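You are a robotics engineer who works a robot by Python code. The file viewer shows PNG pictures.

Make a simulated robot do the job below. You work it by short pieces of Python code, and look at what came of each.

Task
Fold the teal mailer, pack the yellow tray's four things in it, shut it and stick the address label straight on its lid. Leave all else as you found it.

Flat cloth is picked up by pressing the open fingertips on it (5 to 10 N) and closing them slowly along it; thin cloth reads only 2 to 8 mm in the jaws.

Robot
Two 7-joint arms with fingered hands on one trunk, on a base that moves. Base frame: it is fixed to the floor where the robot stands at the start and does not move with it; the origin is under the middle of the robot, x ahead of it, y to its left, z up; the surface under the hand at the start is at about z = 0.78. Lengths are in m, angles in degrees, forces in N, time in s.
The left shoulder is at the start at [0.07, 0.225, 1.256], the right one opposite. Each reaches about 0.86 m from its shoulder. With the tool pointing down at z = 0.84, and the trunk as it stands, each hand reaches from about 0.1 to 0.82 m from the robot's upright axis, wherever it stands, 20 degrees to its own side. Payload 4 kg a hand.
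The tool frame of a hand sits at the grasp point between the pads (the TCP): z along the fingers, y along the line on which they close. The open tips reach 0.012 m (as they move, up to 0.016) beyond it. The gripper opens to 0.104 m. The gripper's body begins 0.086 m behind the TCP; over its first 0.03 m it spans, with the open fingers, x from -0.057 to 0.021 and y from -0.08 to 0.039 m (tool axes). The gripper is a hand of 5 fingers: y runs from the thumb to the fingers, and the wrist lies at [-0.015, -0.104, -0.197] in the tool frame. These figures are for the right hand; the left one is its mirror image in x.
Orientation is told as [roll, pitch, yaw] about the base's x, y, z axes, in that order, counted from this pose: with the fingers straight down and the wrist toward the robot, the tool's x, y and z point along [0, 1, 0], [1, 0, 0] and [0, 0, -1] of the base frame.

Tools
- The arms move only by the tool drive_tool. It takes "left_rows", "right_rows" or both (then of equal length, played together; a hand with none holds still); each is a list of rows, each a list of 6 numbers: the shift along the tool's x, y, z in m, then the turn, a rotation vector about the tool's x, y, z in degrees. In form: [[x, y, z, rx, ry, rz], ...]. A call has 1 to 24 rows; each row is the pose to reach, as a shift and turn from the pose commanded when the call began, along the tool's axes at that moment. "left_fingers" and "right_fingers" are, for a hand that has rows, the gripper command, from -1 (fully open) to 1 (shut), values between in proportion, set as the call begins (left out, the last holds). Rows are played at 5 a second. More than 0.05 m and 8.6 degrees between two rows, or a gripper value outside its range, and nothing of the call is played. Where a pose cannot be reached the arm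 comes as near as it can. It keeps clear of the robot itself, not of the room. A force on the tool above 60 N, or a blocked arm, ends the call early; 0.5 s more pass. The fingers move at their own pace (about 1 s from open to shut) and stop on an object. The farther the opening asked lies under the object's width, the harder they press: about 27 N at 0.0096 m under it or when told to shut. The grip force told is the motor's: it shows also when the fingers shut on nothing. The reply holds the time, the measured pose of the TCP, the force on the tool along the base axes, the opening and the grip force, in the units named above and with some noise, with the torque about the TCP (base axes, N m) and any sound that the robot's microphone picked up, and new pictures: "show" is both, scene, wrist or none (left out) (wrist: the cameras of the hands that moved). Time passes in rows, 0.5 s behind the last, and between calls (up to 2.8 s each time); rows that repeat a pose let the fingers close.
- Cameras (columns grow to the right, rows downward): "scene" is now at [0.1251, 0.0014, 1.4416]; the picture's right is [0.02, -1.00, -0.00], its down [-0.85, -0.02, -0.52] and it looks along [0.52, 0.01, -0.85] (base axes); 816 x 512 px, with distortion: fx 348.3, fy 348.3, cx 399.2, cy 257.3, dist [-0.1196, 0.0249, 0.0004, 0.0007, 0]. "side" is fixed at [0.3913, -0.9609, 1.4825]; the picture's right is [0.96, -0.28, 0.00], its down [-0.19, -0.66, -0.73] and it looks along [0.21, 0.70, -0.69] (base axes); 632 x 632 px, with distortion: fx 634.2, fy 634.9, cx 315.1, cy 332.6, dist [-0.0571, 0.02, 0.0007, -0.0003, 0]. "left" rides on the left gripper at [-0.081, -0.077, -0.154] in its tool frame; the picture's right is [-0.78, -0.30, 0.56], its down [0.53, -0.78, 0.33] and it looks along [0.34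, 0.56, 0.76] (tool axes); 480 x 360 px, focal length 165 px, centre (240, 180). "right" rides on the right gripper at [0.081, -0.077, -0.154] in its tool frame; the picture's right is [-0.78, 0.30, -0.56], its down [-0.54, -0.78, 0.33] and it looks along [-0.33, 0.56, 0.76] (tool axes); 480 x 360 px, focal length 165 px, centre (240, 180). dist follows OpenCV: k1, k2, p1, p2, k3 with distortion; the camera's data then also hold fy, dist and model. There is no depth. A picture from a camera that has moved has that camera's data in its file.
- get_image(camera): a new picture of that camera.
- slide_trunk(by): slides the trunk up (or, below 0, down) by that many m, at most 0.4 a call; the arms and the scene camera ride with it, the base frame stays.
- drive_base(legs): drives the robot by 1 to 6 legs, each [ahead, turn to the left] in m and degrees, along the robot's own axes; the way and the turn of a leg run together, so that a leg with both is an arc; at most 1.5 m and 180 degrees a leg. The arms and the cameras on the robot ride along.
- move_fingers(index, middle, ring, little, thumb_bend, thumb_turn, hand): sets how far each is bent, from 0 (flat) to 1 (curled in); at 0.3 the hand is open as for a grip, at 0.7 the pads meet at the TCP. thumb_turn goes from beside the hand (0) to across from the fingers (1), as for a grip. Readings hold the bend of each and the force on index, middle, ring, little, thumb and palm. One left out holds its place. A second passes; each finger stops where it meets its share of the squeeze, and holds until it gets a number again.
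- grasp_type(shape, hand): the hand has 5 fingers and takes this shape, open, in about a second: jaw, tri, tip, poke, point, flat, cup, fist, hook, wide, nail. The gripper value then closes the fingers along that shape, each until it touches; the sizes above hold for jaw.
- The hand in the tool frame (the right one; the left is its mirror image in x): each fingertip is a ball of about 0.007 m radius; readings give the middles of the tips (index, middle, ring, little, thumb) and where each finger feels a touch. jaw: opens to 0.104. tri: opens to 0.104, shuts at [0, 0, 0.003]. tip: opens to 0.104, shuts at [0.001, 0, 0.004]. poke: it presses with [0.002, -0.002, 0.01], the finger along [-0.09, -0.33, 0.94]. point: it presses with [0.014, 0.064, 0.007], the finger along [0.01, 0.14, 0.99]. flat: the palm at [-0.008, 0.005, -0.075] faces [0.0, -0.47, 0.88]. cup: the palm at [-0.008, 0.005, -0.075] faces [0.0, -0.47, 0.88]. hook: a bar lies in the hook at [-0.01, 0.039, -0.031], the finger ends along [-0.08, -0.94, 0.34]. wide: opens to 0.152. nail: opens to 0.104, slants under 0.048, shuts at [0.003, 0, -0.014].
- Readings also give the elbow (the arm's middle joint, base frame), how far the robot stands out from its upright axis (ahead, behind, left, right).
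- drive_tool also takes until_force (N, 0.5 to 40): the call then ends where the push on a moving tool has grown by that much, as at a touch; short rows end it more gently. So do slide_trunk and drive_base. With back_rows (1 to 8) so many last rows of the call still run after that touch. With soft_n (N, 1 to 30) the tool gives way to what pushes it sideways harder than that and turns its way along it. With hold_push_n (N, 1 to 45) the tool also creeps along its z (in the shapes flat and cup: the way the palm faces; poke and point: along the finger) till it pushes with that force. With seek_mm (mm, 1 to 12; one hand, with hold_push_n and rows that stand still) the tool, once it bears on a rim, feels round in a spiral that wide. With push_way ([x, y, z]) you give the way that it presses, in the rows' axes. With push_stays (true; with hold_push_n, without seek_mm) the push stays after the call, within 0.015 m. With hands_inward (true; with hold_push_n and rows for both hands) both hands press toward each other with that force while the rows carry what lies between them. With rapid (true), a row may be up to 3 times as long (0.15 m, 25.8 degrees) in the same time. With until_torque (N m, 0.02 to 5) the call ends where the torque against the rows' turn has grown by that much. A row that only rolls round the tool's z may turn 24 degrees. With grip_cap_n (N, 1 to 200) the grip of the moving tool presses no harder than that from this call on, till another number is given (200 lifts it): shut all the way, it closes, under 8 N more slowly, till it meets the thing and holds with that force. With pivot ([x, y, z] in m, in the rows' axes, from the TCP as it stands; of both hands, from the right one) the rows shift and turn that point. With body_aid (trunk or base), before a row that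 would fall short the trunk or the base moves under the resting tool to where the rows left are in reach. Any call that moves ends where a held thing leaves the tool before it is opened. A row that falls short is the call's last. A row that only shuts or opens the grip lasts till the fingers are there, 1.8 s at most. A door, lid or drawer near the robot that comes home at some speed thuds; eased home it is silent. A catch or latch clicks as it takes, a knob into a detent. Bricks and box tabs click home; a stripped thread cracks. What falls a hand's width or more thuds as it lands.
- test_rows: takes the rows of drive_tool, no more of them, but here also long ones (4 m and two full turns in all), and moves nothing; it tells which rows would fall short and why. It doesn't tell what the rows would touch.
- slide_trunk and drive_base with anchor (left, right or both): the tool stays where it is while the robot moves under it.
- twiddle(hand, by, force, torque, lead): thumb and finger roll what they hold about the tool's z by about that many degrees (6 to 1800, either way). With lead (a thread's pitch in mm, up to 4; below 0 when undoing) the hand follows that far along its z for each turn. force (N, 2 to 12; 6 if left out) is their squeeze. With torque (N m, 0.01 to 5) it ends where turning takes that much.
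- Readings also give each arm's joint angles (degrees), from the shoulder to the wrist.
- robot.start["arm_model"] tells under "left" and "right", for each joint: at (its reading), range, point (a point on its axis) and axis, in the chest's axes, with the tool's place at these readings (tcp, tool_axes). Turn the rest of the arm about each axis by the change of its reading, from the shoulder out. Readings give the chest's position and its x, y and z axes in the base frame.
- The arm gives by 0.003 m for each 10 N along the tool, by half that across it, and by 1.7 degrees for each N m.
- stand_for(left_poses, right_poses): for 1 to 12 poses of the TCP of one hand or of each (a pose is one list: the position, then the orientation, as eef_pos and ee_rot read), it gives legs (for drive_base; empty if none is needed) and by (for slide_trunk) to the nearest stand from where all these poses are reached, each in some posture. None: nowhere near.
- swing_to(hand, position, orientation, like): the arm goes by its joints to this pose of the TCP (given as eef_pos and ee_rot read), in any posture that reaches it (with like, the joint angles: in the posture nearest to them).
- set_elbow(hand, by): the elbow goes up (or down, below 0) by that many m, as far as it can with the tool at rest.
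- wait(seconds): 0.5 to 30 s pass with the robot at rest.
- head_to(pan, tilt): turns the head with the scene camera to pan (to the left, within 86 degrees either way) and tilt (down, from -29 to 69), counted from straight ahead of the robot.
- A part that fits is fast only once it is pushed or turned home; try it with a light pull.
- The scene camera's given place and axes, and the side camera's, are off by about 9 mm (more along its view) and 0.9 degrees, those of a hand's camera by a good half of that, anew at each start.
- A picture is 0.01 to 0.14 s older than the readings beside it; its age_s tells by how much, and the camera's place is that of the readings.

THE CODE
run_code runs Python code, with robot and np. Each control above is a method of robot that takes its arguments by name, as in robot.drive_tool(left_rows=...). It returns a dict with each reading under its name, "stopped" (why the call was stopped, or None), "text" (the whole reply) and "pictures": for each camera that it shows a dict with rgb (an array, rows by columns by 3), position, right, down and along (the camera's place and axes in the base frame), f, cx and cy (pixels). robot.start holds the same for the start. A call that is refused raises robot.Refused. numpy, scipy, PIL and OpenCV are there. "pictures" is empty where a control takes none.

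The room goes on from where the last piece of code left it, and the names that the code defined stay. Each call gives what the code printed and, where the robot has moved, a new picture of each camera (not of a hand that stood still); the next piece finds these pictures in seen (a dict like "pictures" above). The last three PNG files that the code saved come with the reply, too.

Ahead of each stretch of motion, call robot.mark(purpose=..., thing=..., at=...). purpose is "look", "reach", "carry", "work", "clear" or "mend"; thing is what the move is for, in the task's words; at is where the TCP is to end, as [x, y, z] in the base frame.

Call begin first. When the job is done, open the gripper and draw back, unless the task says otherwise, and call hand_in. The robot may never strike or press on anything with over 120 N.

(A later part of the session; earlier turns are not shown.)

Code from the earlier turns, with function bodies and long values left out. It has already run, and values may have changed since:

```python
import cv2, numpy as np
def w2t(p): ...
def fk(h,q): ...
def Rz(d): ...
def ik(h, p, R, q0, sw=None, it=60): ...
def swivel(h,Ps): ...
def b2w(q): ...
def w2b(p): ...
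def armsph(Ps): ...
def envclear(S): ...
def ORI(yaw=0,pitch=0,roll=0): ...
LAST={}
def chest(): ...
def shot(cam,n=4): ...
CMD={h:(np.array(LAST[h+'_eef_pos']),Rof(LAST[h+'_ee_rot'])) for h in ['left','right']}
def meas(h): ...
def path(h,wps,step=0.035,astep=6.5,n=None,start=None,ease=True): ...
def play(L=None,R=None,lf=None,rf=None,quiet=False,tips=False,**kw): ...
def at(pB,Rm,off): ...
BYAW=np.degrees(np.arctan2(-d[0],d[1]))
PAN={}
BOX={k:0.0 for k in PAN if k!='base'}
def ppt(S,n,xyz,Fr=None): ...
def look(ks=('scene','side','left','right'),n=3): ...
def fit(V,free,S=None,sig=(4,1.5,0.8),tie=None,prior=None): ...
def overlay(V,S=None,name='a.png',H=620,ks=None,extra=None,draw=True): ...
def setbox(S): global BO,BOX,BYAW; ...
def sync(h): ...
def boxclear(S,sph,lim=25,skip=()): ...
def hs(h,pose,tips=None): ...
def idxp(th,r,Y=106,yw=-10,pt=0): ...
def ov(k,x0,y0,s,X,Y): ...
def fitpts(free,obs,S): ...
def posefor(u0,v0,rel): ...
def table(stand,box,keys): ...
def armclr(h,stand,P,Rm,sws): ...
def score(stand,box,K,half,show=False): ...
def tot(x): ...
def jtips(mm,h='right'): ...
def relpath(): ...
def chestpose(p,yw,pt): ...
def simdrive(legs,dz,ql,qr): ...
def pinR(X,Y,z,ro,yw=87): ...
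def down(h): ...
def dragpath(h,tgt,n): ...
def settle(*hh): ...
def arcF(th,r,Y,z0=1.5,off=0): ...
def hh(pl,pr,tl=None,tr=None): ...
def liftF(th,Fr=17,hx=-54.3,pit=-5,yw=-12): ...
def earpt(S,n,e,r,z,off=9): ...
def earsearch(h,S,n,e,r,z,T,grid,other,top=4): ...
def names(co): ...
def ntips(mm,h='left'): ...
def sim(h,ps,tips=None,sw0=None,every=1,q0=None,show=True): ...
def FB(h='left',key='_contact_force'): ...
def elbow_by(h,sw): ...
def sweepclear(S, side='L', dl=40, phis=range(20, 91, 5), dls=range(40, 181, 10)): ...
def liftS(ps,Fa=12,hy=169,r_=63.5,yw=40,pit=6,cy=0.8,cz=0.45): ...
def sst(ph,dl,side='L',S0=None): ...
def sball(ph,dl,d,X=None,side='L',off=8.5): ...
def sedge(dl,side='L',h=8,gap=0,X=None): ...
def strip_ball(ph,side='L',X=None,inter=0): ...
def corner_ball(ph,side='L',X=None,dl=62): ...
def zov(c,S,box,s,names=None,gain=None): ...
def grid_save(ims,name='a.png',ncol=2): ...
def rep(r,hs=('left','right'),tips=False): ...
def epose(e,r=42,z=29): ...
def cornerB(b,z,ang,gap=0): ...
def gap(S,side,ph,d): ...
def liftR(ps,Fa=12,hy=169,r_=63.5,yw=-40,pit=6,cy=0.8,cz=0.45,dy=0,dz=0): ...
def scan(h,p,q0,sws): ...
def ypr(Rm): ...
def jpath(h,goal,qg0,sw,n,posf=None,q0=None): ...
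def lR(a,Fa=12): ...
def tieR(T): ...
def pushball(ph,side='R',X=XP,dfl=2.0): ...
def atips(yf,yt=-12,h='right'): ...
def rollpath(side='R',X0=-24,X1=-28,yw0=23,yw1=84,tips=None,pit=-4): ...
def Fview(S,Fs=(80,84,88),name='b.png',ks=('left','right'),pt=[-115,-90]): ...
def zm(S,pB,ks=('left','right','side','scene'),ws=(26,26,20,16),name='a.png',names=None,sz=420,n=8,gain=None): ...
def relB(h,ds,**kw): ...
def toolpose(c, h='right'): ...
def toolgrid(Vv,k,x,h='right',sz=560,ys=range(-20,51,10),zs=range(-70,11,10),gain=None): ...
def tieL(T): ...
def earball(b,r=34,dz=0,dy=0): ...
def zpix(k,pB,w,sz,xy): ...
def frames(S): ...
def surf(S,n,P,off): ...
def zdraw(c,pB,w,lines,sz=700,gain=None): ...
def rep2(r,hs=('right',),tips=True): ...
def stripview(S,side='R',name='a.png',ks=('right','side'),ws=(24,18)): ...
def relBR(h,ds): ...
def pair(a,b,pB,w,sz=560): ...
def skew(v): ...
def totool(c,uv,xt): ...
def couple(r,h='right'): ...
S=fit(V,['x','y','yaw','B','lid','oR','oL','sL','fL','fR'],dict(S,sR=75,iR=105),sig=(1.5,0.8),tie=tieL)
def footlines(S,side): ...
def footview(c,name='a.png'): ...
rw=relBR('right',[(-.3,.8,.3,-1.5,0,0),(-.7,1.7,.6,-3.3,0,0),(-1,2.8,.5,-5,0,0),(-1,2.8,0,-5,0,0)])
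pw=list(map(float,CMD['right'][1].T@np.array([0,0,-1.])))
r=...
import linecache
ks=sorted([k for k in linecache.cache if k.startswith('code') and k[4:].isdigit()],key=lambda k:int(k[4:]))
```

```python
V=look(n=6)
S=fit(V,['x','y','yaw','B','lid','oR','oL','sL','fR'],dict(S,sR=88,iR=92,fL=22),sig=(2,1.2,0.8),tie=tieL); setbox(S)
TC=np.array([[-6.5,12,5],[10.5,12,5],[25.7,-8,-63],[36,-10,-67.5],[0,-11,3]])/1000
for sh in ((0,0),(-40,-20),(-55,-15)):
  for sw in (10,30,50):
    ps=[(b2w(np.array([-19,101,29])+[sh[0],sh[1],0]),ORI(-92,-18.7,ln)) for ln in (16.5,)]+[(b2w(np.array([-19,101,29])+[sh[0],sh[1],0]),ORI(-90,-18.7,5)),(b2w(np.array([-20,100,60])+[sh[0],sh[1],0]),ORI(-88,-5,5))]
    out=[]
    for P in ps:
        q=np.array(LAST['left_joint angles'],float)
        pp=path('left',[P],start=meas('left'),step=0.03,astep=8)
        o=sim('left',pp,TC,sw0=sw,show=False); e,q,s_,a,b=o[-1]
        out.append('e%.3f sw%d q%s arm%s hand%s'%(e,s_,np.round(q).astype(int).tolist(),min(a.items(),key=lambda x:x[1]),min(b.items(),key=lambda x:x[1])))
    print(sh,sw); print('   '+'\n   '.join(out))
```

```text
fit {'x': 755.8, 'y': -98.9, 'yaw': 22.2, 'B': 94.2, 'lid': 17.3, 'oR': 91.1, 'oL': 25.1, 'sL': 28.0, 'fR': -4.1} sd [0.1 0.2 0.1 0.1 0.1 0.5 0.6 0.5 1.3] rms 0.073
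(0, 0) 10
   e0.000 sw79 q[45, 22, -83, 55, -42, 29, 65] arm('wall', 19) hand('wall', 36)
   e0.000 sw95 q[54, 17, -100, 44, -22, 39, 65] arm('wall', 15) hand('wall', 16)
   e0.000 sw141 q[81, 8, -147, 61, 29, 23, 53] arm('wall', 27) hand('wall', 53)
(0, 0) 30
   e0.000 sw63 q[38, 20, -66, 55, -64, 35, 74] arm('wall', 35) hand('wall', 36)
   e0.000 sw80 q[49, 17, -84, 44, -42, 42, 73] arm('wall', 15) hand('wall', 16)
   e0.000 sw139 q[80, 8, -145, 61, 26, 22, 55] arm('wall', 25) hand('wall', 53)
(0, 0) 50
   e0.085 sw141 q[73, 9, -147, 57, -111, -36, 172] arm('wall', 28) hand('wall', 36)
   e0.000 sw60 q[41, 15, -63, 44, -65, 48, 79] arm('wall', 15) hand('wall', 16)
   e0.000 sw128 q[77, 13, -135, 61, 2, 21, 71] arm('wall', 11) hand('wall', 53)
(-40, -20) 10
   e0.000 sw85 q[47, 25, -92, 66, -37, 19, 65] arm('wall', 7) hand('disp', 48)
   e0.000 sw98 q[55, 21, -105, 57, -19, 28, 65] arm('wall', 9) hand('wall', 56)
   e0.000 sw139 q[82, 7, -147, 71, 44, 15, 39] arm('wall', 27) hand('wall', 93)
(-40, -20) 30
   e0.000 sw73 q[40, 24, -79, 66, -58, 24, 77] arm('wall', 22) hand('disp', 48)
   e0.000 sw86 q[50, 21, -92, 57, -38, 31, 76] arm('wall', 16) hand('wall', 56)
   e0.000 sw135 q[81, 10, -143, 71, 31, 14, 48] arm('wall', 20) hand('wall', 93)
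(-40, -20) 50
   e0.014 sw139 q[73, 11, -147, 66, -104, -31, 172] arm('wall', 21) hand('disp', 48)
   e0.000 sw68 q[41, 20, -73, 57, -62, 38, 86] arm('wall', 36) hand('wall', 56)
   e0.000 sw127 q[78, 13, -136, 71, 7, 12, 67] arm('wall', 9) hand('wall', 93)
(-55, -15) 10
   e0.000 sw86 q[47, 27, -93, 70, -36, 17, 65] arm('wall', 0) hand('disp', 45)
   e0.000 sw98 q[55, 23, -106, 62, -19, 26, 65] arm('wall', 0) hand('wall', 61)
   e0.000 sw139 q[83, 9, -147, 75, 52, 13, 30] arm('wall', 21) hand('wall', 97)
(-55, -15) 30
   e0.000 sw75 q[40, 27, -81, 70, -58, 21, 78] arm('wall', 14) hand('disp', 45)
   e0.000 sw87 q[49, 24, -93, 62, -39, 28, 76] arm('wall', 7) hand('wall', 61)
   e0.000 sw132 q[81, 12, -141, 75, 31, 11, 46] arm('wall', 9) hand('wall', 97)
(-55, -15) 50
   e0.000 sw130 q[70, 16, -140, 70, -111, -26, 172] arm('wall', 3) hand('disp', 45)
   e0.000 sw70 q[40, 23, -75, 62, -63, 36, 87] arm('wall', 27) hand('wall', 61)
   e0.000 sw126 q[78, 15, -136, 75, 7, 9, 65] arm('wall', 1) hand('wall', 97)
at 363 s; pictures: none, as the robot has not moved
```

```python
overlay(V,S,'a.png')
PIPL=np.array([27,14.5,-37.2]); THL=np.array([0,-11,3.]); 
def dY(yaw,pitch,lean):
    M=Rz(-BYAW)@ORI(yaw,pitch,lean); return M@(PIPL-THL)
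from scipy.optimize import brentq
for yaw in (-60,-66,-72,-80):
  for ln in (0,8):
    pt=brentq(lambda p: dY(yaw,p,ln)[1]+10,-40,30); Q=ORI(yaw,pt,ln); M=Rz(-BYAW)@Q
    P=at([5,99.5,74.5],Q,PIPL/1000); out=[]
    for sw in (None,20):
        pp=path('left',[(b2w([-10,150,60]),ORI(-10,-10,-15)),(b2w([-20,120,80]),ORI(-30,-5,-12)),P],start=meas('left'),step=0.03,astep=8)
        o=sim('left',pp,TC,sw0=sw,show=False); e,q,s_,a,b=o[-1]
        out.append('e%.3f sw%d q%s arm%s hand%s'%(e,s_,np.round(q).astype(int).tolist(),min([min(x[3].items(),key=lambda x:x[1]) for x in o],key=lambda x:x[1]),min(b.items(),key=lambda x:x[1])))
    print(yaw,ln,'pitch %.1f'%pt,'tcp',np.round(w2b(P[0])),'tips',np.round(w2b(P[0]+TC[[0,1,4]]@Q.T)).tolist()); print('   '+'\n   '.join(out))
```

```text
-60 0 pitch 2.4 tcp [-26. 100.  38.] tips [[-26.0, 86.0, 32.0], [-11.0, 95.0, 32.0], [-32.0, 109.0, 35.0]]
   e0.000 sw113 q[71, 15, -123, 67, 80, -14, 7] arm('wall', -24) hand('wall', 98)
   e0.000 sw81 q[54, 20, -91, 67, 66, -31, -7] arm('wall', -2) hand('wall', 98)
-60 8 pitch -2.3 tcp [-20. 100.  33.] tips [[-19.0, 86.0, 28.0], [-4.0, 95.0, 30.0], [-25.0, 110.0, 30.0]]
   e0.000 sw100 q[62, 20, -111, 71, 39, -18, 30] arm('wall', -22) hand('disp', 93)
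   e0.000 sw80 q[51, 22, -90, 71, 45, -27, 7] arm('wall', 0) hand('disp', 93)
-66 0 pitch -3.5 tcp [-25. 100.  36.] tips [[-26.0, 86.0, 32.0], [-10.0, 93.0, 32.0], [-29.0, 109.0, 33.0]]
   e0.000 sw140 q[79, 8, -147, 65, 67, 10, 34] arm('wall', -25) hand('wall', 79)
   e0.000 sw86 q[55, 22, -94, 65, 85, -23, -27] arm('wall', -7) hand('wall', 79)
-66 8 pitch -6.6 tcp [-19. 100.  33.] tips [[-19.0, 86.0, 28.0], [-4.0, 93.0, 30.0], [-23.0, 110.0, 28.0]]
   e0.000 sw106 q[64, 20, -116, 69, 40, -8, 29] arm('wall', -23) hand('disp', 82)
   e0.000 sw89 q[55, 23, -99, 69, 58, -15, -4] arm('wall', -3) hand('disp', 82)
-72 0 pitch -8.5 tcp [-23. 100.  36.] tips [[-26.0, 86.0, 32.0], [-10.0, 91.0, 32.0], [-27.0, 110.0, 31.0]]
   e0.000 sw140 q[77, 9, -147, 61, 57, 18, 38] arm('wall', -27) hand('wall', 59)
   e0.000 sw82 q[51, 22, -88, 61, 104, -25, -55] arm('wall', -13) hand('wall', 59)
-72 8 pitch -10.2 tcp [-18. 100.  32.] tips [[-19.0, 86.0, 28.0], [-3.0, 91.0, 31.0], [-20.0, 110.0, 27.0]]
   e0.000 sw114 q[67, 19, -123, 66, 40, 4, 30] arm('wall', -24) hand('wall', 75)
   e0.000 sw93 q[56, 23, -101, 66, 99, -11, -46] arm('wall', -11) hand('wall', 75)
-80 0 pitch -14.1 tcp [-22. 100.  35.] tips [[-27.0, 86.0, 33.0], [-10.0, 89.0, 33.0], [-24.0, 109.0, 29.0]]
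   e0.000 sw141 q[73, 9, -147, 54, 47, 31, 43] arm('wall', -29) hand('wall', 34)
   e0.000 sw72 q[45, 20, -76, 54, 115, -36, -81] arm('wall', -18) hand('wall', 34)
-80 8 pitch -14.4 tcp [-17. 100.  32.] tips [[-20.0, 86.0, 29.0], [-4.0, 89.0, 31.0], [-18.0, 109.0, 26.0]]
   e0.000 sw124 q[68, 16, -131, 60, 38, 18, 33] arm('wall', -27) hand('wall', 50)
   e0.000 sw74 q[45, 22, -79, 60, 112, -26, -81] arm('wall', -20) hand('wall', 50)
at 363 s; pictures: a.png
```

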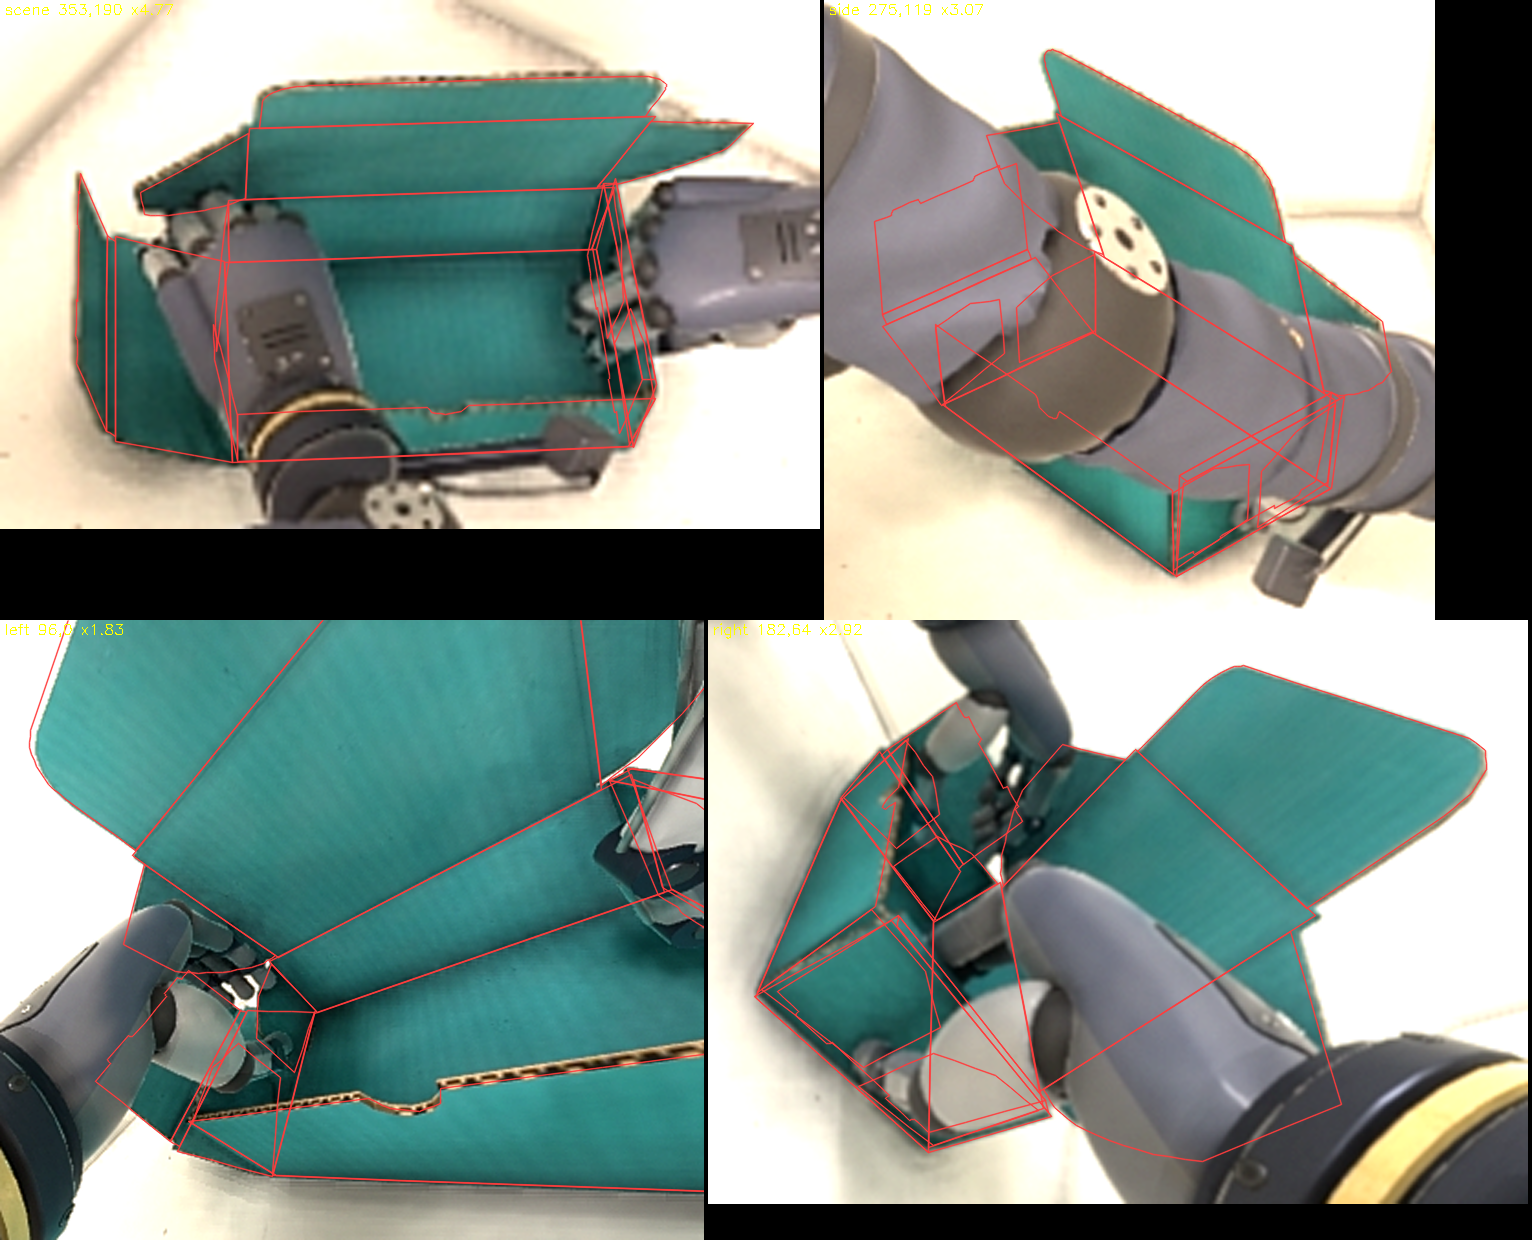

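```python
cp_,Rc_=chest()
def post(h,P,sw,q0):
    q,e=ik(h,Rc_.T@(P[0]-cp_),Rc_.T@P[1],np.array(q0,float),sw=sw); Ps=fk(h,q)[2]
    a={k:int(v*1000) for k,v in envclear(armsph(Ps@Rc_.T+cp_)).items()}
    return q,e,swivel(h,Ps),a
for sh in ((0,0),(-50,-50)):
  for nm,pB,Q in (('end',[-23,100,36],ORI(-72,-8.5,0)),('start',[-30,196,55],ORI(-72,0,0))):
    P=(b2w(np.array(pB)+[sh[0],sh[1],0]),Q); print(sh,nm,'hand',{k:int(v*1000) for k,v in envclear(hs('left',P,TC)).items()})
    q=[30,10,-40,60,-80,40,80]
    for sw in (-10,5,20,35,50,65):
        q,e,s_,a=post('left',P,sw,q); print('   sw',round(s_),'e%.3f'%e,np.round(q).astype(int).tolist(),a)
```

```text
(0, 0) end hand {'wall': 59, 'back': 256, 'board': 295, 'disp': 103}
   sw -10 e0.000 [22, -9, 0, 61, -144, 68, 104] {'wall': 58, 'back': 362, 'board': 284, 'disp': 133}
   sw 5 e0.000 [23, -1, -13, 61, -134, 62, 111] {'wall': 58, 'back': 362, 'board': 314, 'disp': 140}
   sw 20 e0.000 [25, 6, -27, 61, -124, 56, 116] {'wall': 58, 'back': 362, 'board': 339, 'disp': 153}
   sw 35 e0.000 [29, 12, -40, 61, -114, 49, 121] {'wall': 58, 'back': 362, 'board': 356, 'disp': 162}
   sw 50 e0.000 [35, 17, -55, 61, -104, 42, 125] {'wall': 58, 'back': 362, 'board': 366, 'disp': 167}
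   sw 65 e0.000 [42, 20, -70, 61, -93, 34, 127] {'wall': 32, 'back': 362, 'board': 371, 'disp': 169}
(0, 0) start hand {'wall': 2, 'back': 308, 'board': 354, 'disp': 151}
   sw -10 e0.000 [20, -6, 7, 72, -152, 82, 104] {'wall': 2, 'back': 402, 'board': 302, 'disp': 144}
   sw 5 e0.000 [20, 3, -5, 72, -142, 77, 112] {'wall': 2, 'back': 402, 'board': 344, 'disp': 156}
   sw 20 e0.000 [22, 11, -18, 72, -132, 71, 119] {'wall': 2, 'back': 402, 'board': 381, 'disp': 177}
   sw 35 e0.000 [26, 19, -31, 72, -122, 64, 124] {'wall': 2, 'back': 402, 'board': 407, 'disp': 203}
   sw 50 e0.000 [31, 25, -45, 72, -113, 56, 129] {'wall': 2, 'back': 402, 'board': 421, 'disp': 224}
   sw 65 e0.000 [39, 30, -61, 72, -103, 47, 133] {'wall': 0, 'back': 402, 'board': 426, 'disp': 226}
(-50, -50) end hand {'wall': 129, 'back': 266, 'board': 225, 'disp': 90}
   sw -10 e0.000 [14, -10, -9, 71, -146, 65, 112] {'wall': 128, 'back': 373, 'board': 253, 'disp': 112}
   sw 5 e0.000 [16, -2, -21, 71, -138, 59, 120] {'wall': 128, 'back': 373, 'board': 276, 'disp': 115}
   sw 20 e0.000 [20, 5, -34, 71, -130, 53, 128] {'wall': 128, 'back': 373, 'board': 293, 'disp': 120}
   sw 35 e0.000 [26, 12, -47, 71, -123, 45, 135] {'wall': 104, 'back': 373, 'board': 301, 'disp': 124}
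   sw 50 e0.000 [33, 17, -61, 71, -116, 38, 141] {'wall': 68, 'back': 373, 'board': 301, 'disp': 127}
   sw 65 e0.000 [41, 20, -76, 71, -109, 29, 148] {'wall': 38, 'back': 373, 'board': 301, 'disp': 127}
(-50, -50) start hand {'wall': 72, 'back': 318, 'board': 285, 'disp': 94}
   sw -10 e0.000 [12, -8, -1, 82, -154, 80, 111] {'wall': 72, 'back': 413, 'board': 283, 'disp': 129}
   sw 5 e0.000 [13, 1, -12, 82, -145, 75, 120] {'wall': 72, 'back': 413, 'board': 318, 'disp': 136}
   sw 20 e0.000 [16, 10, -24, 82, -136, 68, 128] {'wall': 72, 'back': 413, 'board': 344, 'disp': 153}
   sw 35 e0.000 [21, 19, -37, 83, -128, 61, 136] {'wall': 72, 'back': 413, 'board': 355, 'disp': 176}
   sw 50 e0.000 [28, 26, -51, 83, -121, 53, 143] {'wall': 40, 'back': 413, 'board': 356, 'disp': 178}
   sw 65 e0.000 [37, 30, -67, 83, -114, 44, 149] {'wall': 4, 'back': 413, 'board': 356, 'disp': 178}
at 363 s; pictures: none, as the robot has not moved
```

```python
sync('left'); TLn=np.array(LAST['left_fingertips']); IL=TLn[0]; print(ypr(CMD['left'][1]),np.round(w2b(CMD['left'][0]+CMD['left'][1]@IL),1))
W=[at([24,90,88],ORI(14,-36,0),IL),at([24,97,120],ORI(10,-36,0),IL),at([45,114,138],ORI(4,-36,0),IL),at([85,118,137],ORI(0,-36,0),IL),at([127,118,120],ORI(0,-36,0),IL)]
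LA=path('left',W,step=0.02)
for p in LA: print(np.round(w2b(p[0]+p[1]@IL)),boxclear(dict(BOX,oL=41,B=88),hs('left',p),lim=12,skip=('lid','tuck','fL')),hh(p,meas('right'))[0])
o=sim('left',LA,every=2)
for ps in (45,50,55):
    T_=dict(BOX,B=85,lid=5-ps,fL=-20); P=np.vstack([ppt(T_,n,np.array(PAN[n][3],float)) for n in ('tuck','fL','fR')]); q=w2t(P); print(ps,'back',round((0.635-q[:,0].max())*1000),'wall',round(-q[:,1].max()*1000),boxclear(T_,hs('right',meas('right')),lim=20,skip=('oR','iR','sR','eFR','eBR','base')))
```

```text
[ 16.2 -36.8   0.3] [26.9 89.9 67.4]
[25. 90. 80.] {'iL': (2, 'lit')} 82
[23. 90. 94.] {'iL': (3, 'littip')} 95
[ 23.  93. 110.] {'iL': (8, 'littip')} 110
[ 25.  99. 124.] {} 126
[ 37. 109. 135.] {} 142
[ 52. 116. 138.] {} 149
[ 71. 118. 138.] {} 148
[ 88. 118. 137.] {} 147
[103. 119. 133.] {} 142
[115. 119. 127.] {} 135
[127. 118. 120.] {} 129
   0 [ 4. 91. 71.] e0.000 q [27, 1, -71, 63, -49, -75, 103] sw38 arm ('disp', 66) hand ('disp', 68)
   2 [  2.  95. 100.] e0.000 q [27, 6, -71, 74, -47, -75, 97] sw39 arm ('disp', 90) hand ('disp', 90)
   4 [ 16. 113. 126.] e0.000 q [29, 13, -70, 82, -42, -70, 92] sw44 arm ('wall', 93) hand ('wall', 109)
   6 [ 50. 123. 128.] e0.000 q [33, 16, -70, 79, -39, -61, 92] sw50 arm ('wall', 73) hand ('wall', 80)
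   8 [ 82. 125. 124.] e0.000 q [36, 14, -69, 72, -38, -55, 94] sw52 arm ('wall', 72) hand ('wall', 59)
   10 [107. 124. 111.] e0.000 q [38, 11, -69, 63, -40, -50, 97] sw53 arm ('wall', 81) hand ('wall', 45)
45 back 29 wall 56 {}
50 back 21 wall 53 {}
55 back 14 wall 51 {}
at 363 s; pictures: none, as the robot has not moved
```

```python
robot.mark(purpose='work',thing='teal mailer: lid and left flap, back out of the way',at=list(map(float,LA[-1][0])))
r=play(L=LA[:7],quiet=True); rep2(r,('left','right'))
V=look()
S=fit(V,['x','y','yaw','B','lid','oL','sL','fL'],dict(BOX,B=88,lid=-12,oL=38,fL=0),sig=(4,2,1,0.8),tie=tieL)
overlay(V,S)
```

```text
t 365.3 stopped None
  left B [ 51.7 127.4 120.9] rot [0.0, -35.3, 23.8] FB [-2.5   0.48  0.3 ] w 0.0322 ff [1.7, 0.1, 0.0, 0.0, 0.0, 0.0] q [33.1, 15.9, -70.4, 78.3, -38.4, -60.6, 92.9] sw 52 ('wall', 71)
    touch [[-0.0096, 0.0283, 0.0059], None, None, None, None]
    tips B [[72.4, 121.8, 129.8], [72.4, 138.4, 130.4], [68.2, 154.9, 134.0], [63.0, 169.6, 143.8], [33.7, 126.7, 104.5]]
  right B [ -14.5 -100.7   28.1] rot [-16.6, -19.0, 116.8] FB [-1.26 -2.83 40.4 ] w 0.0054 ff [6.3, 7.5, 42.6, 0.0, 18.0, 0.1] q [42.8, 24.1, -57.7, 30.9, 125.3, -65.9, -131.2] sw 69 ('back', 62)
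    touch [[0.006, 0.006, 0.0036], [-0.0087, 0.0057, 0.0031], [-0.0262, 0.0148, -0.0297], None, [0.0003, -0.0035, 0.0029]]
    tips B [[-19.1, -90.3, 25.4], [-6.3, -89.8, 29.8], [-4.6, -131.4, 87.8], [4.6, -132.3, 95.0], [-14.0, -108.8, 24.3]]
  EXTRA ["left joints allow a turn about the tool's z of: [350.0, -70.0]"]
    bend [0.59, 0.59, 0.59, 0.59, 0.57, 1.0] touch B [[78.5, 118.5, 132.4], None, None, None, None]
    bend [0.66, 0.67, 0.99, 1.0, 0.66, 1.0] touch B [[-19.8, -93.8, 25.2], [-5.7, -94.5, 29.5], [1.9, -97.1, 66.9], None, [-13.8, -103.1, 24.3]]
fit {'x': 759.6, 'y': -98.6, 'yaw': 22.5, 'B': 91.8, 'lid': -6.0, 'oL': 30.1, 'sL': 20.4, 'fL': -24.0} sd [0.2 0.2 0.1 0.1 0.1 0.6 1.2 1. ] rms 0.070
at 365 s; pictures: scene, left, side, a.png
```

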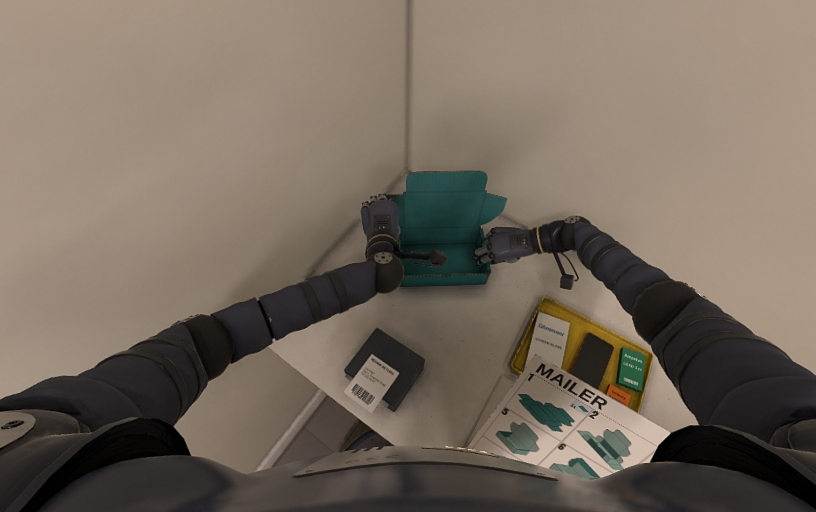

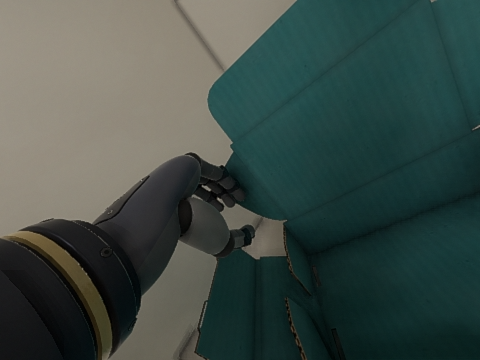

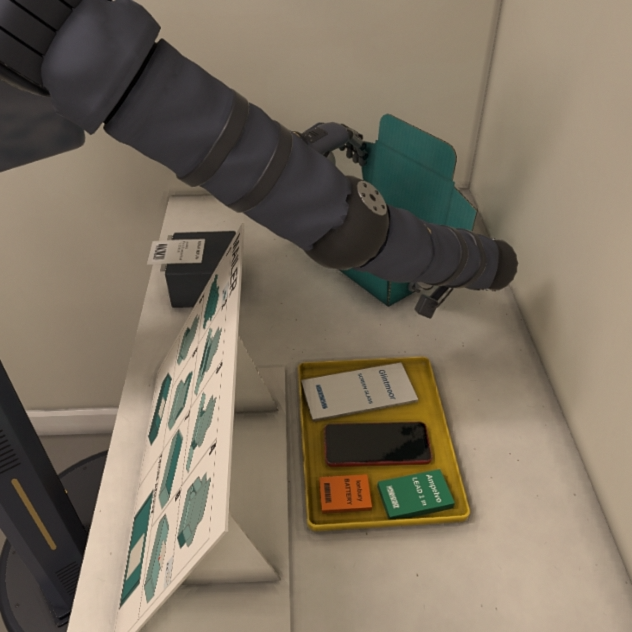

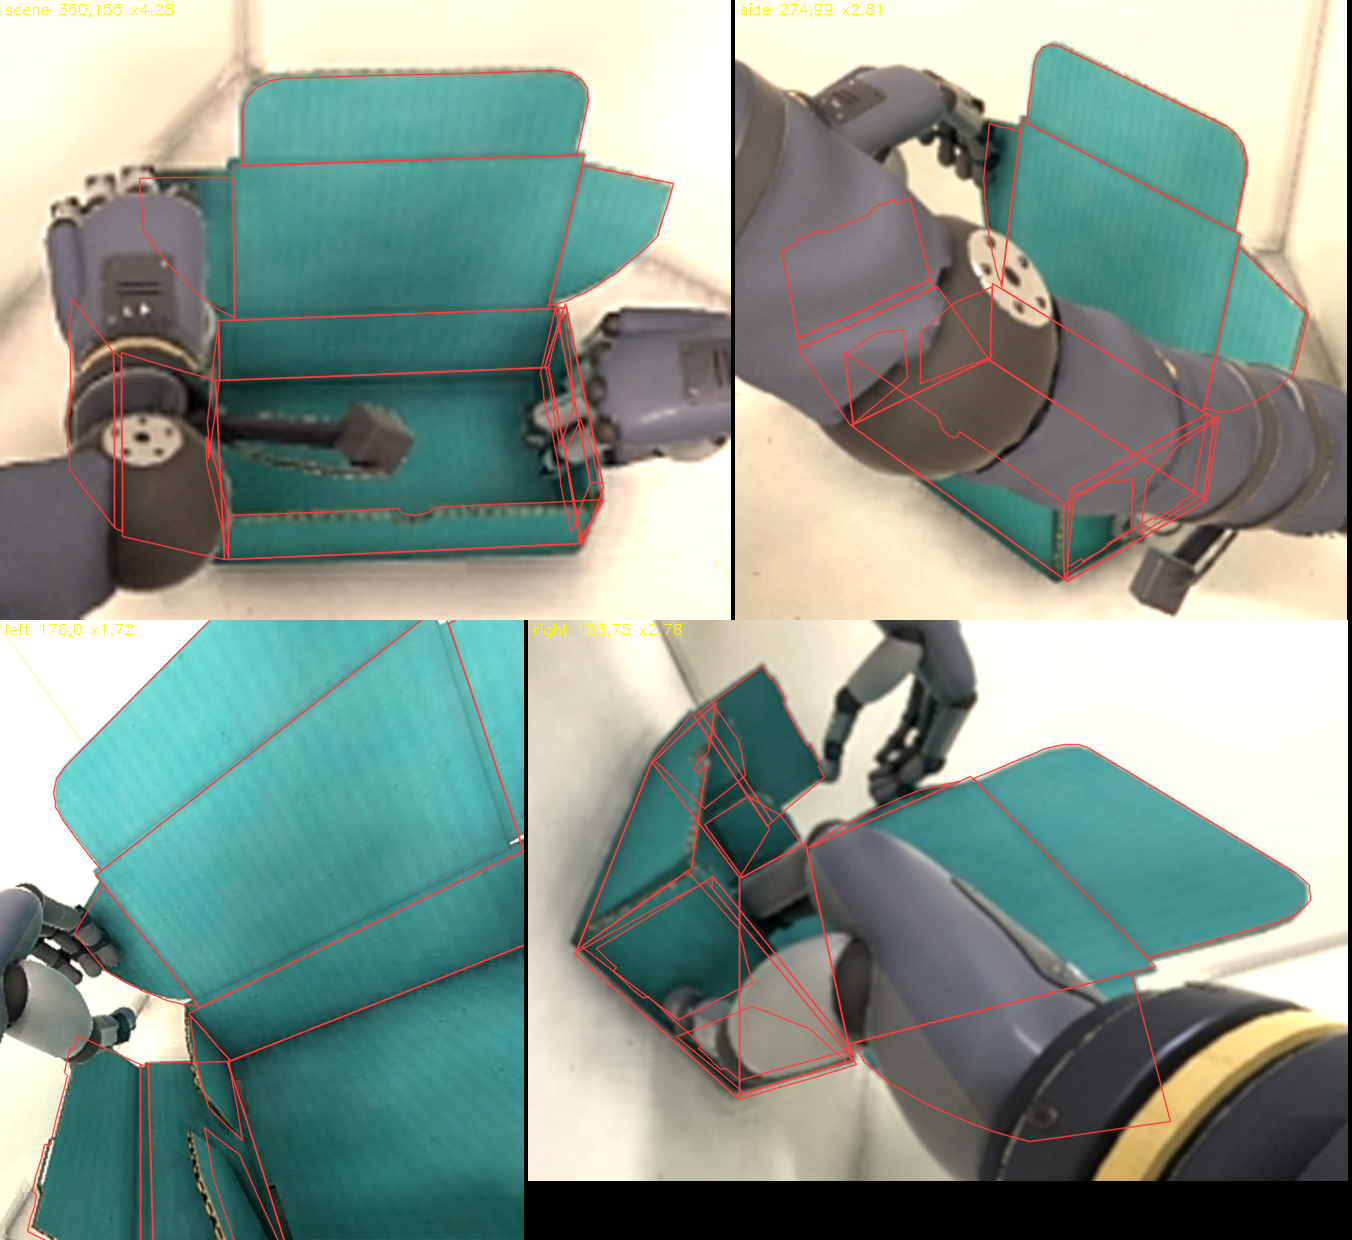

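```python
W=[at([92,104,137],ORI(0,-36,0),IL),at([112,86,130],ORI(0,-36,0),IL),at([130,80,119],ORI(0,-36,0),IL)]
LB=path('left',W,step=0.012)
robot.mark(purpose='work',thing='teal mailer: lid, back out of the way',at=list(map(float,LB[-1][0])))
r=play(L=LB,quiet=True,until_force=6); rep2(r,('left',))
V=look()
S=fit(V,['x','y','yaw','B','lid','oL','sL','fL','fR'],dict(S,x=757,B=87,lid=-45,fL=0),sig=(5,3,1.5,0.8),tie=tieL)
overlay(V,S)
```

```text
t 368.9 stopped None
  left B [110.7  91.  104.3] rot [-0.4, -35.8, 22.8] FB [0.18 2.3  2.9 ] w 0.0305 ff [4.5, 0.1, 0.1, 0.1, 0.1, 0.1] q [39.2, 4.3, -69.4, 55.1, -41.6, -50.2, 98.9] sw 51 ('wall', 107)
    touch [[-0.0086, 0.0214, 0.0115], None, None, None, None]
    tips B [[129.7, 85.5, 113.4], [129.0, 102.6, 113.8], [127.6, 118.3, 117.3], [122.6, 133.1, 127.1], [97.8, 90.1, 93.4]]
  EXTRA ["left joints allow a turn about the tool's z of: [140.0, -40.0]"]
    bend [0.6, 0.61, 0.59, 0.59, 0.59, 1.0] touch B [[134.8, 82.6, 107.5], None, None, None, None]
fit {'x': 764.6, 'y': -94.1, 'yaw': 17.0, 'B': 85.2, 'lid': -47.3, 'oL': 34.5, 'sL': 21.8, 'fL': -2.4, 'fR': -3.2} sd [0.2 0.2 0.1 0.1 0.1 0.5 0.6 2.1 0.5] rms 0.058
at 369 s; pictures: scene, right, left, side, a.png
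```

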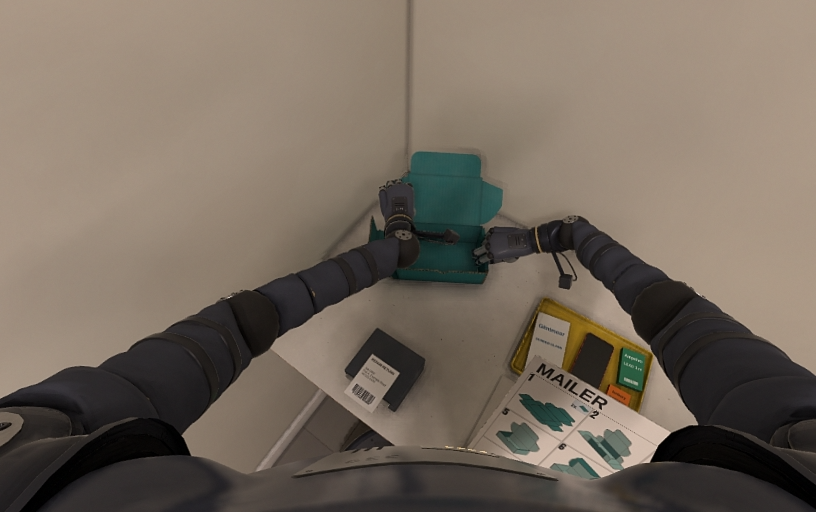

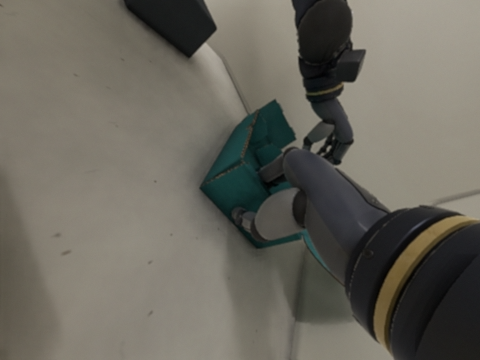

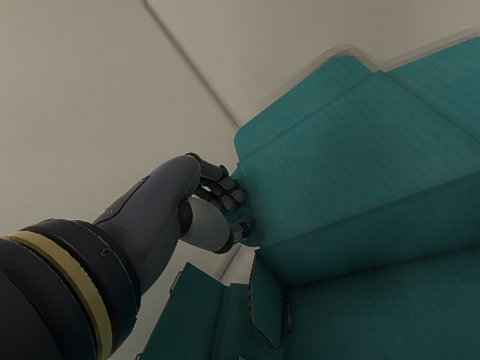

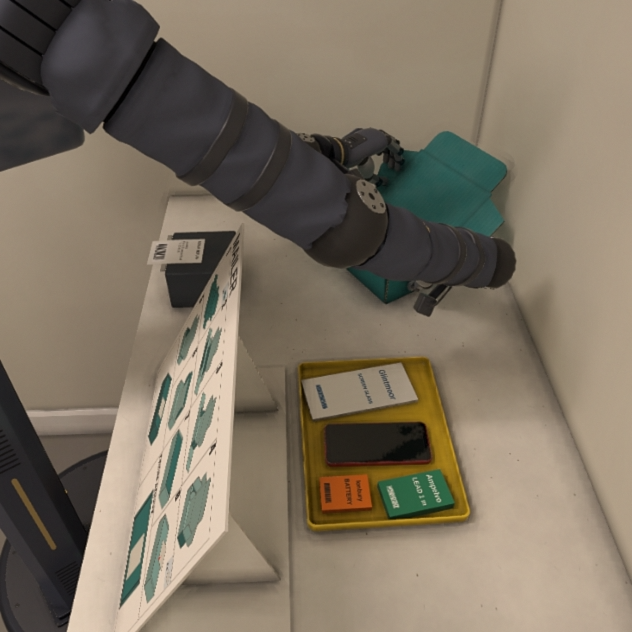

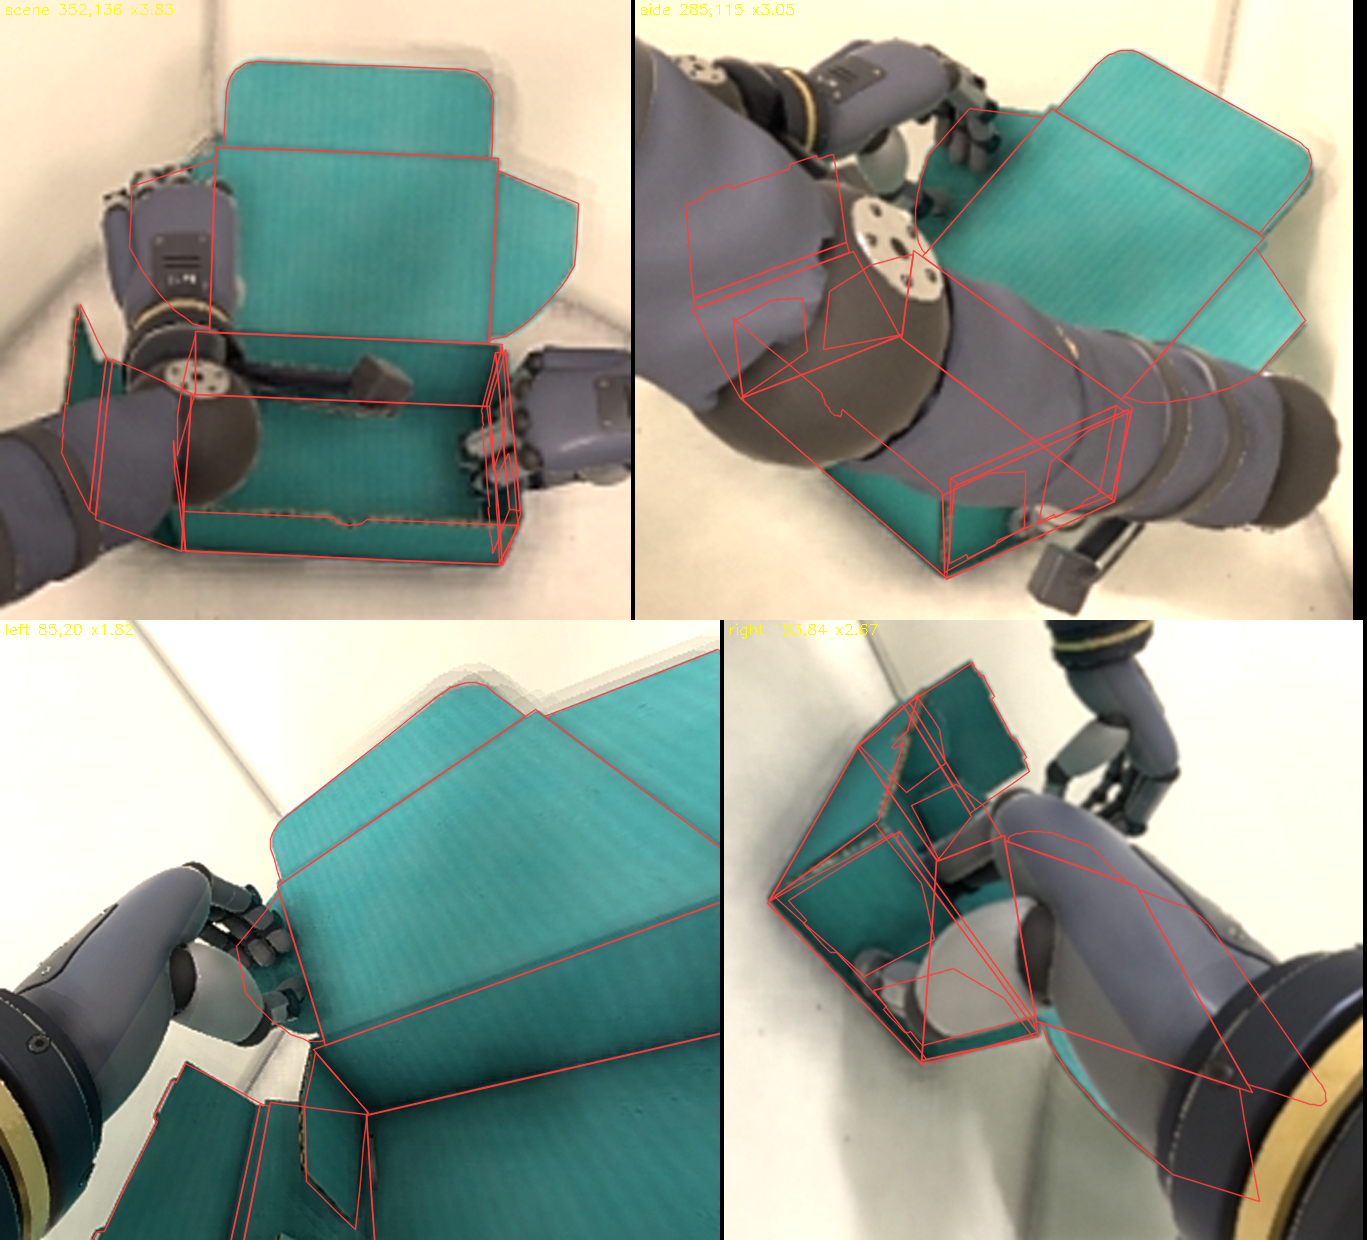

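```python
setbox(S); sync('left'); IL=np.array(LAST['left_fingertips'][0]); print(np.round(w2b(CMD['left'][0]+CMD['left'][1]@IL),1),ypr(CMD['left'][1]))
W=[at([98,100,130],ORI(4,-35,0),IL),at([65,112,146],ORI(0,-32,0),IL),at([30,135,160],ORI(-6,-27,0),IL)]
LC=path('left',W,step=0.02)
o=sim('left',LC,every=3)
robot.mark(purpose='clear',thing='teal mailer: lid',at=list(map(float,LC[-1][0])))
r=play(L=LC,quiet=True); rep2(r,('left','right'))
V=look()
S=fit(V,['x','y','yaw','B','lid','oL','sL','fL','fR'],dict(S,B=86,lid=-3,fL=0),sig=(5,3,1.5,0.8),tie=tieL)
overlay(V,S)
```

```text
[111.6  95.  113.4] [  5.8 -35.8  -0.4]
   0 [ 85. 102. 115.] e0.000 q [38, 7, -69, 61, -39, -52, 95] sw51 arm ('wall', 95) hand ('wall', 70)
   3 [ 45. 118. 139.] e0.000 q [36, 18, -69, 80, -29, -54, 84] sw53 arm ('wall', 54) hand ('wall', 75)
   6 [ 11. 143. 154.] e0.000 q [37, 28, -70, 93, -17, -53, 76] sw59 arm ('wall', 15) hand ('wall', 67)
t 371.0 stopped None
  left B [ 11.  140.9 153.1] rot [0.0, -26.4, 10.8] FB [-0.74  0.33  0.3 ] w 0.0283 ff [0.1, 0.0, 0.1, 0.0, 0.0, 0.0] q [37.8, 27.6, -70.8, 93.1, -16.3, -53.2, 76.9] sw 61 ('wall', 14)
    tips B [[31.7, 132.4, 158.3], [33.4, 149.9, 159.0], [32.8, 165.8, 163.3], [31.2, 180.8, 173.8], [-8.0, 142.9, 140.4]]
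  right B [ -14.9 -101.1   28. ] rot [-16.8, -19.0, 117.1] FB [-1.01 -1.26 41.5 ] w 0.0054 ff [5.8, 7.0, 47.1, 0.1, 16.3, 0.0] q [42.9, 23.7, -57.6, 30.3, 125.3, -66.0, -131.8] sw 69 ('back', 62)
    touch [[0.0054, 0.0058, 0.003], [-0.0083, 0.0052, 0.0028], [-0.0261, 0.0087, -0.0324], None, [0.0007, -0.0034, 0.002]]
    tips B [[-21.6, -89.4, 25.4], [-7.6, -90.7, 29.6], [-4.5, -131.5, 89.1], [5.4, -131.2, 95.6], [-15.2, -109.9, 23.5]]
  EXTRA ["left joints allow a turn about the tool's z of: [340.0, -110.0]"]
    bend [0.58, 0.59, 0.59, 0.59, 0.59, 1.0] touch B []
    bend [0.66, 0.69, 1.0, 1.0, 0.66, 1.0] touch B [[-20.4, -95.0, 25.7], [-7.2, -94.6, 29.4], [1.2, -102.6, 67.3], None, [-14.5, -103.6, 24.9]]
fit {'x': 769.3, 'y': -99.1, 'yaw': 16.7, 'B': 86.0, 'lid': -19.6, 'oL': 38.4, 'sL': 14.7, 'fL': 0.3, 'fR': -3.1} sd [0.2 0.2 0.1 0.1 0.1 0.4 0.5 0.8 0.5] rms 0.194
at 371 s; pictures: scene, left, side, a.png
```

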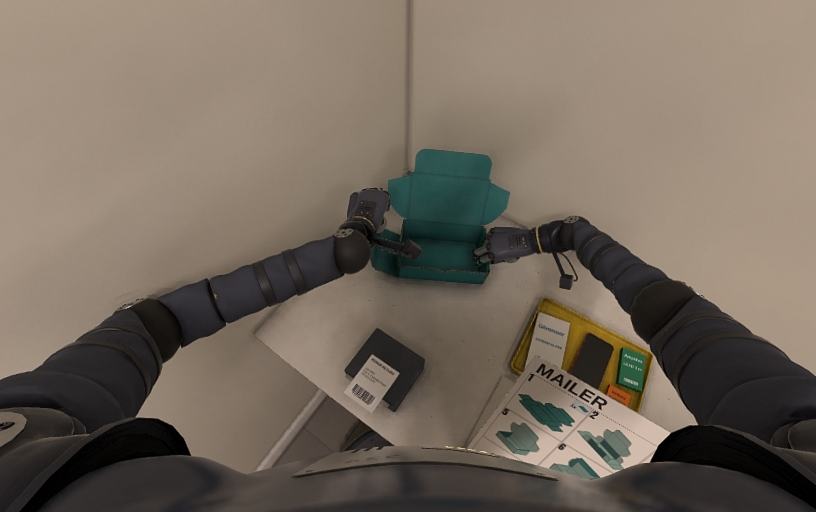

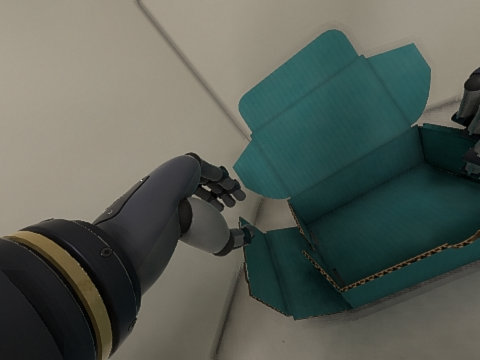

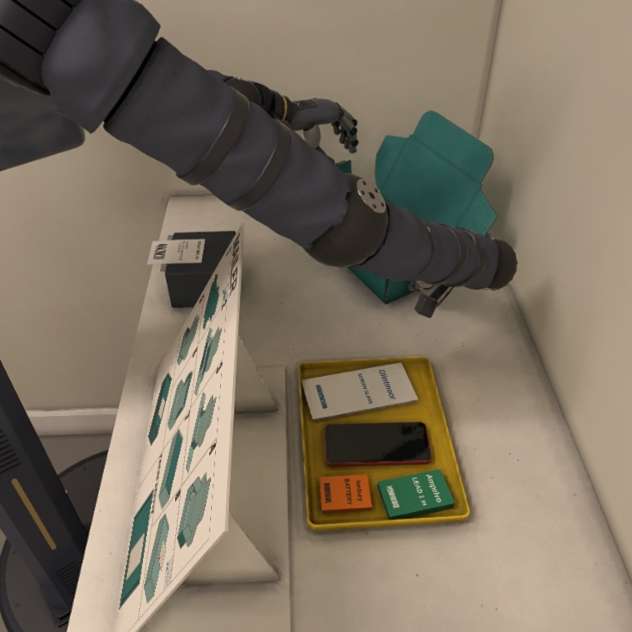

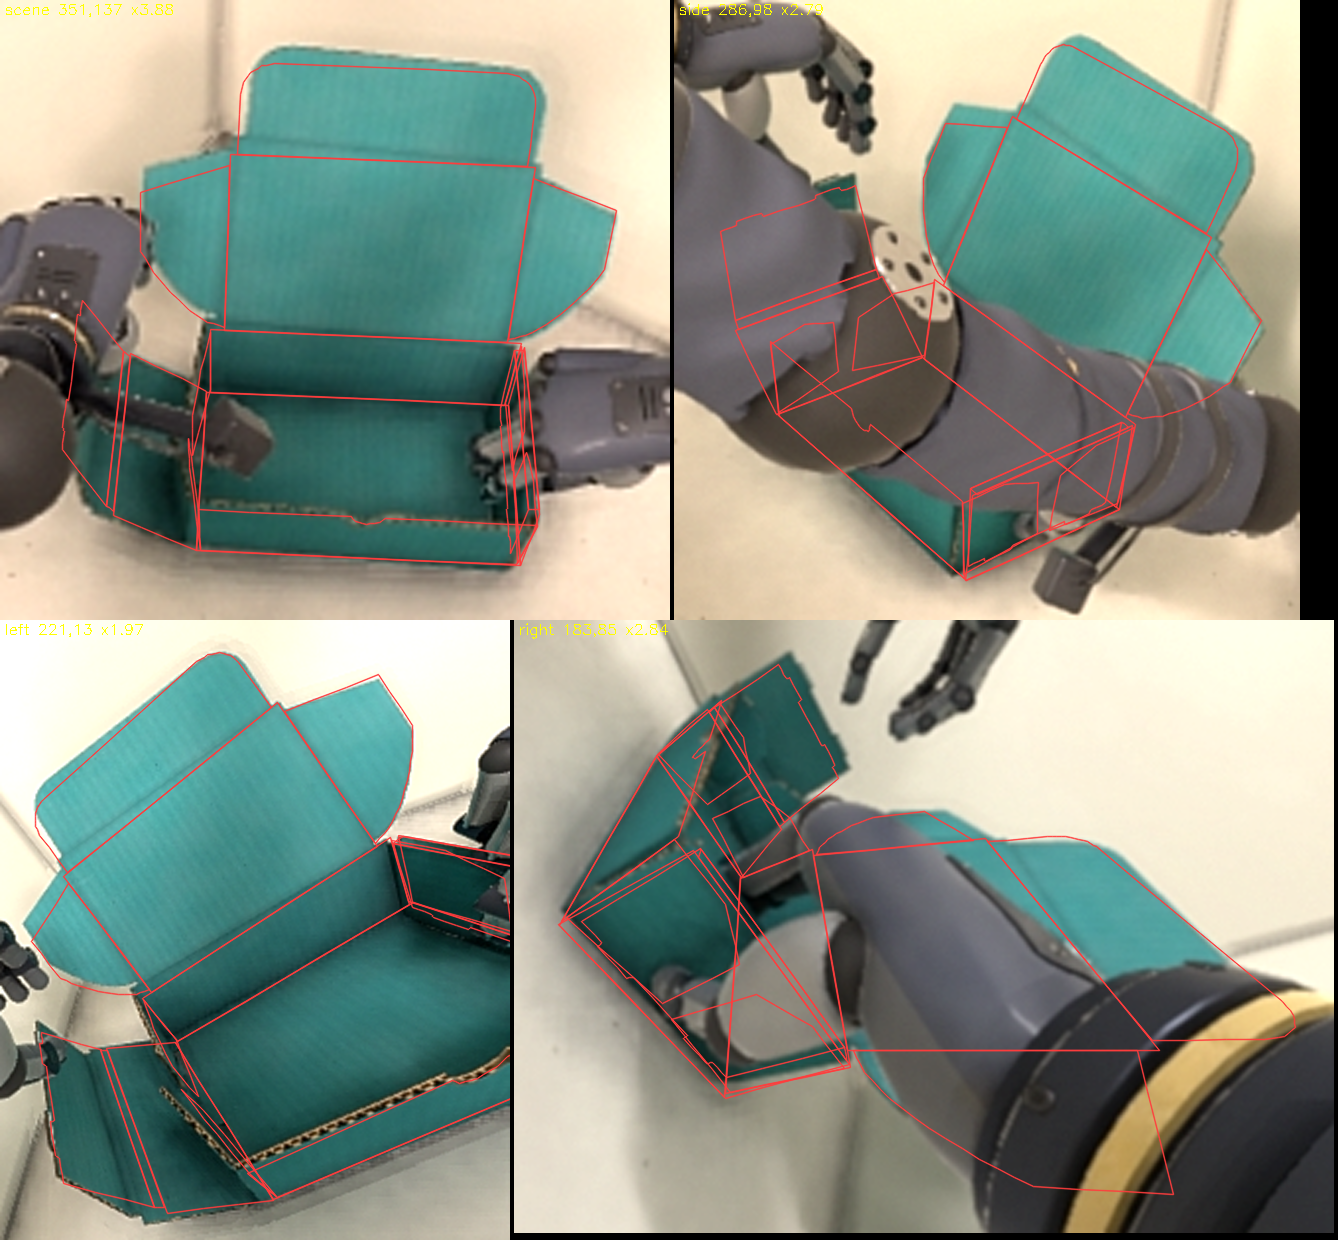

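```python
S=fit(V,['x','y','yaw','B','lid','oL','sL','fL','fR','tilt','oR'],dict(S,x=765,y=-95,tilt=3,sL=22,oL=34),sig=(4,2,1.2,0.8),tie=tieL)
overlay(V,S); couple(r)
```

```text
fit {'x': 764.6, 'y': -92.3, 'yaw': 17.6, 'B': 88.6, 'lid': -26.2, 'oL': 25.0, 'sL': 28.9, 'fL': -6.4, 'fR': -2.4, 'tilt': 4.8, 'oR': 89.0} sd [0.1 0.2 0.1 0.1 0.1 0.7 0.5 0.7 0.5 0.1 0.6] rms 0.052
    F [-1.  -1.3 41.5] M [-0.05 -0.61  0.04] tips [[6.2, 11.2, 5.0], [-8.2, 9.0, 4.0], [2.2, -9.6, 0.9]]
at 371 s; pictures: a.png
```

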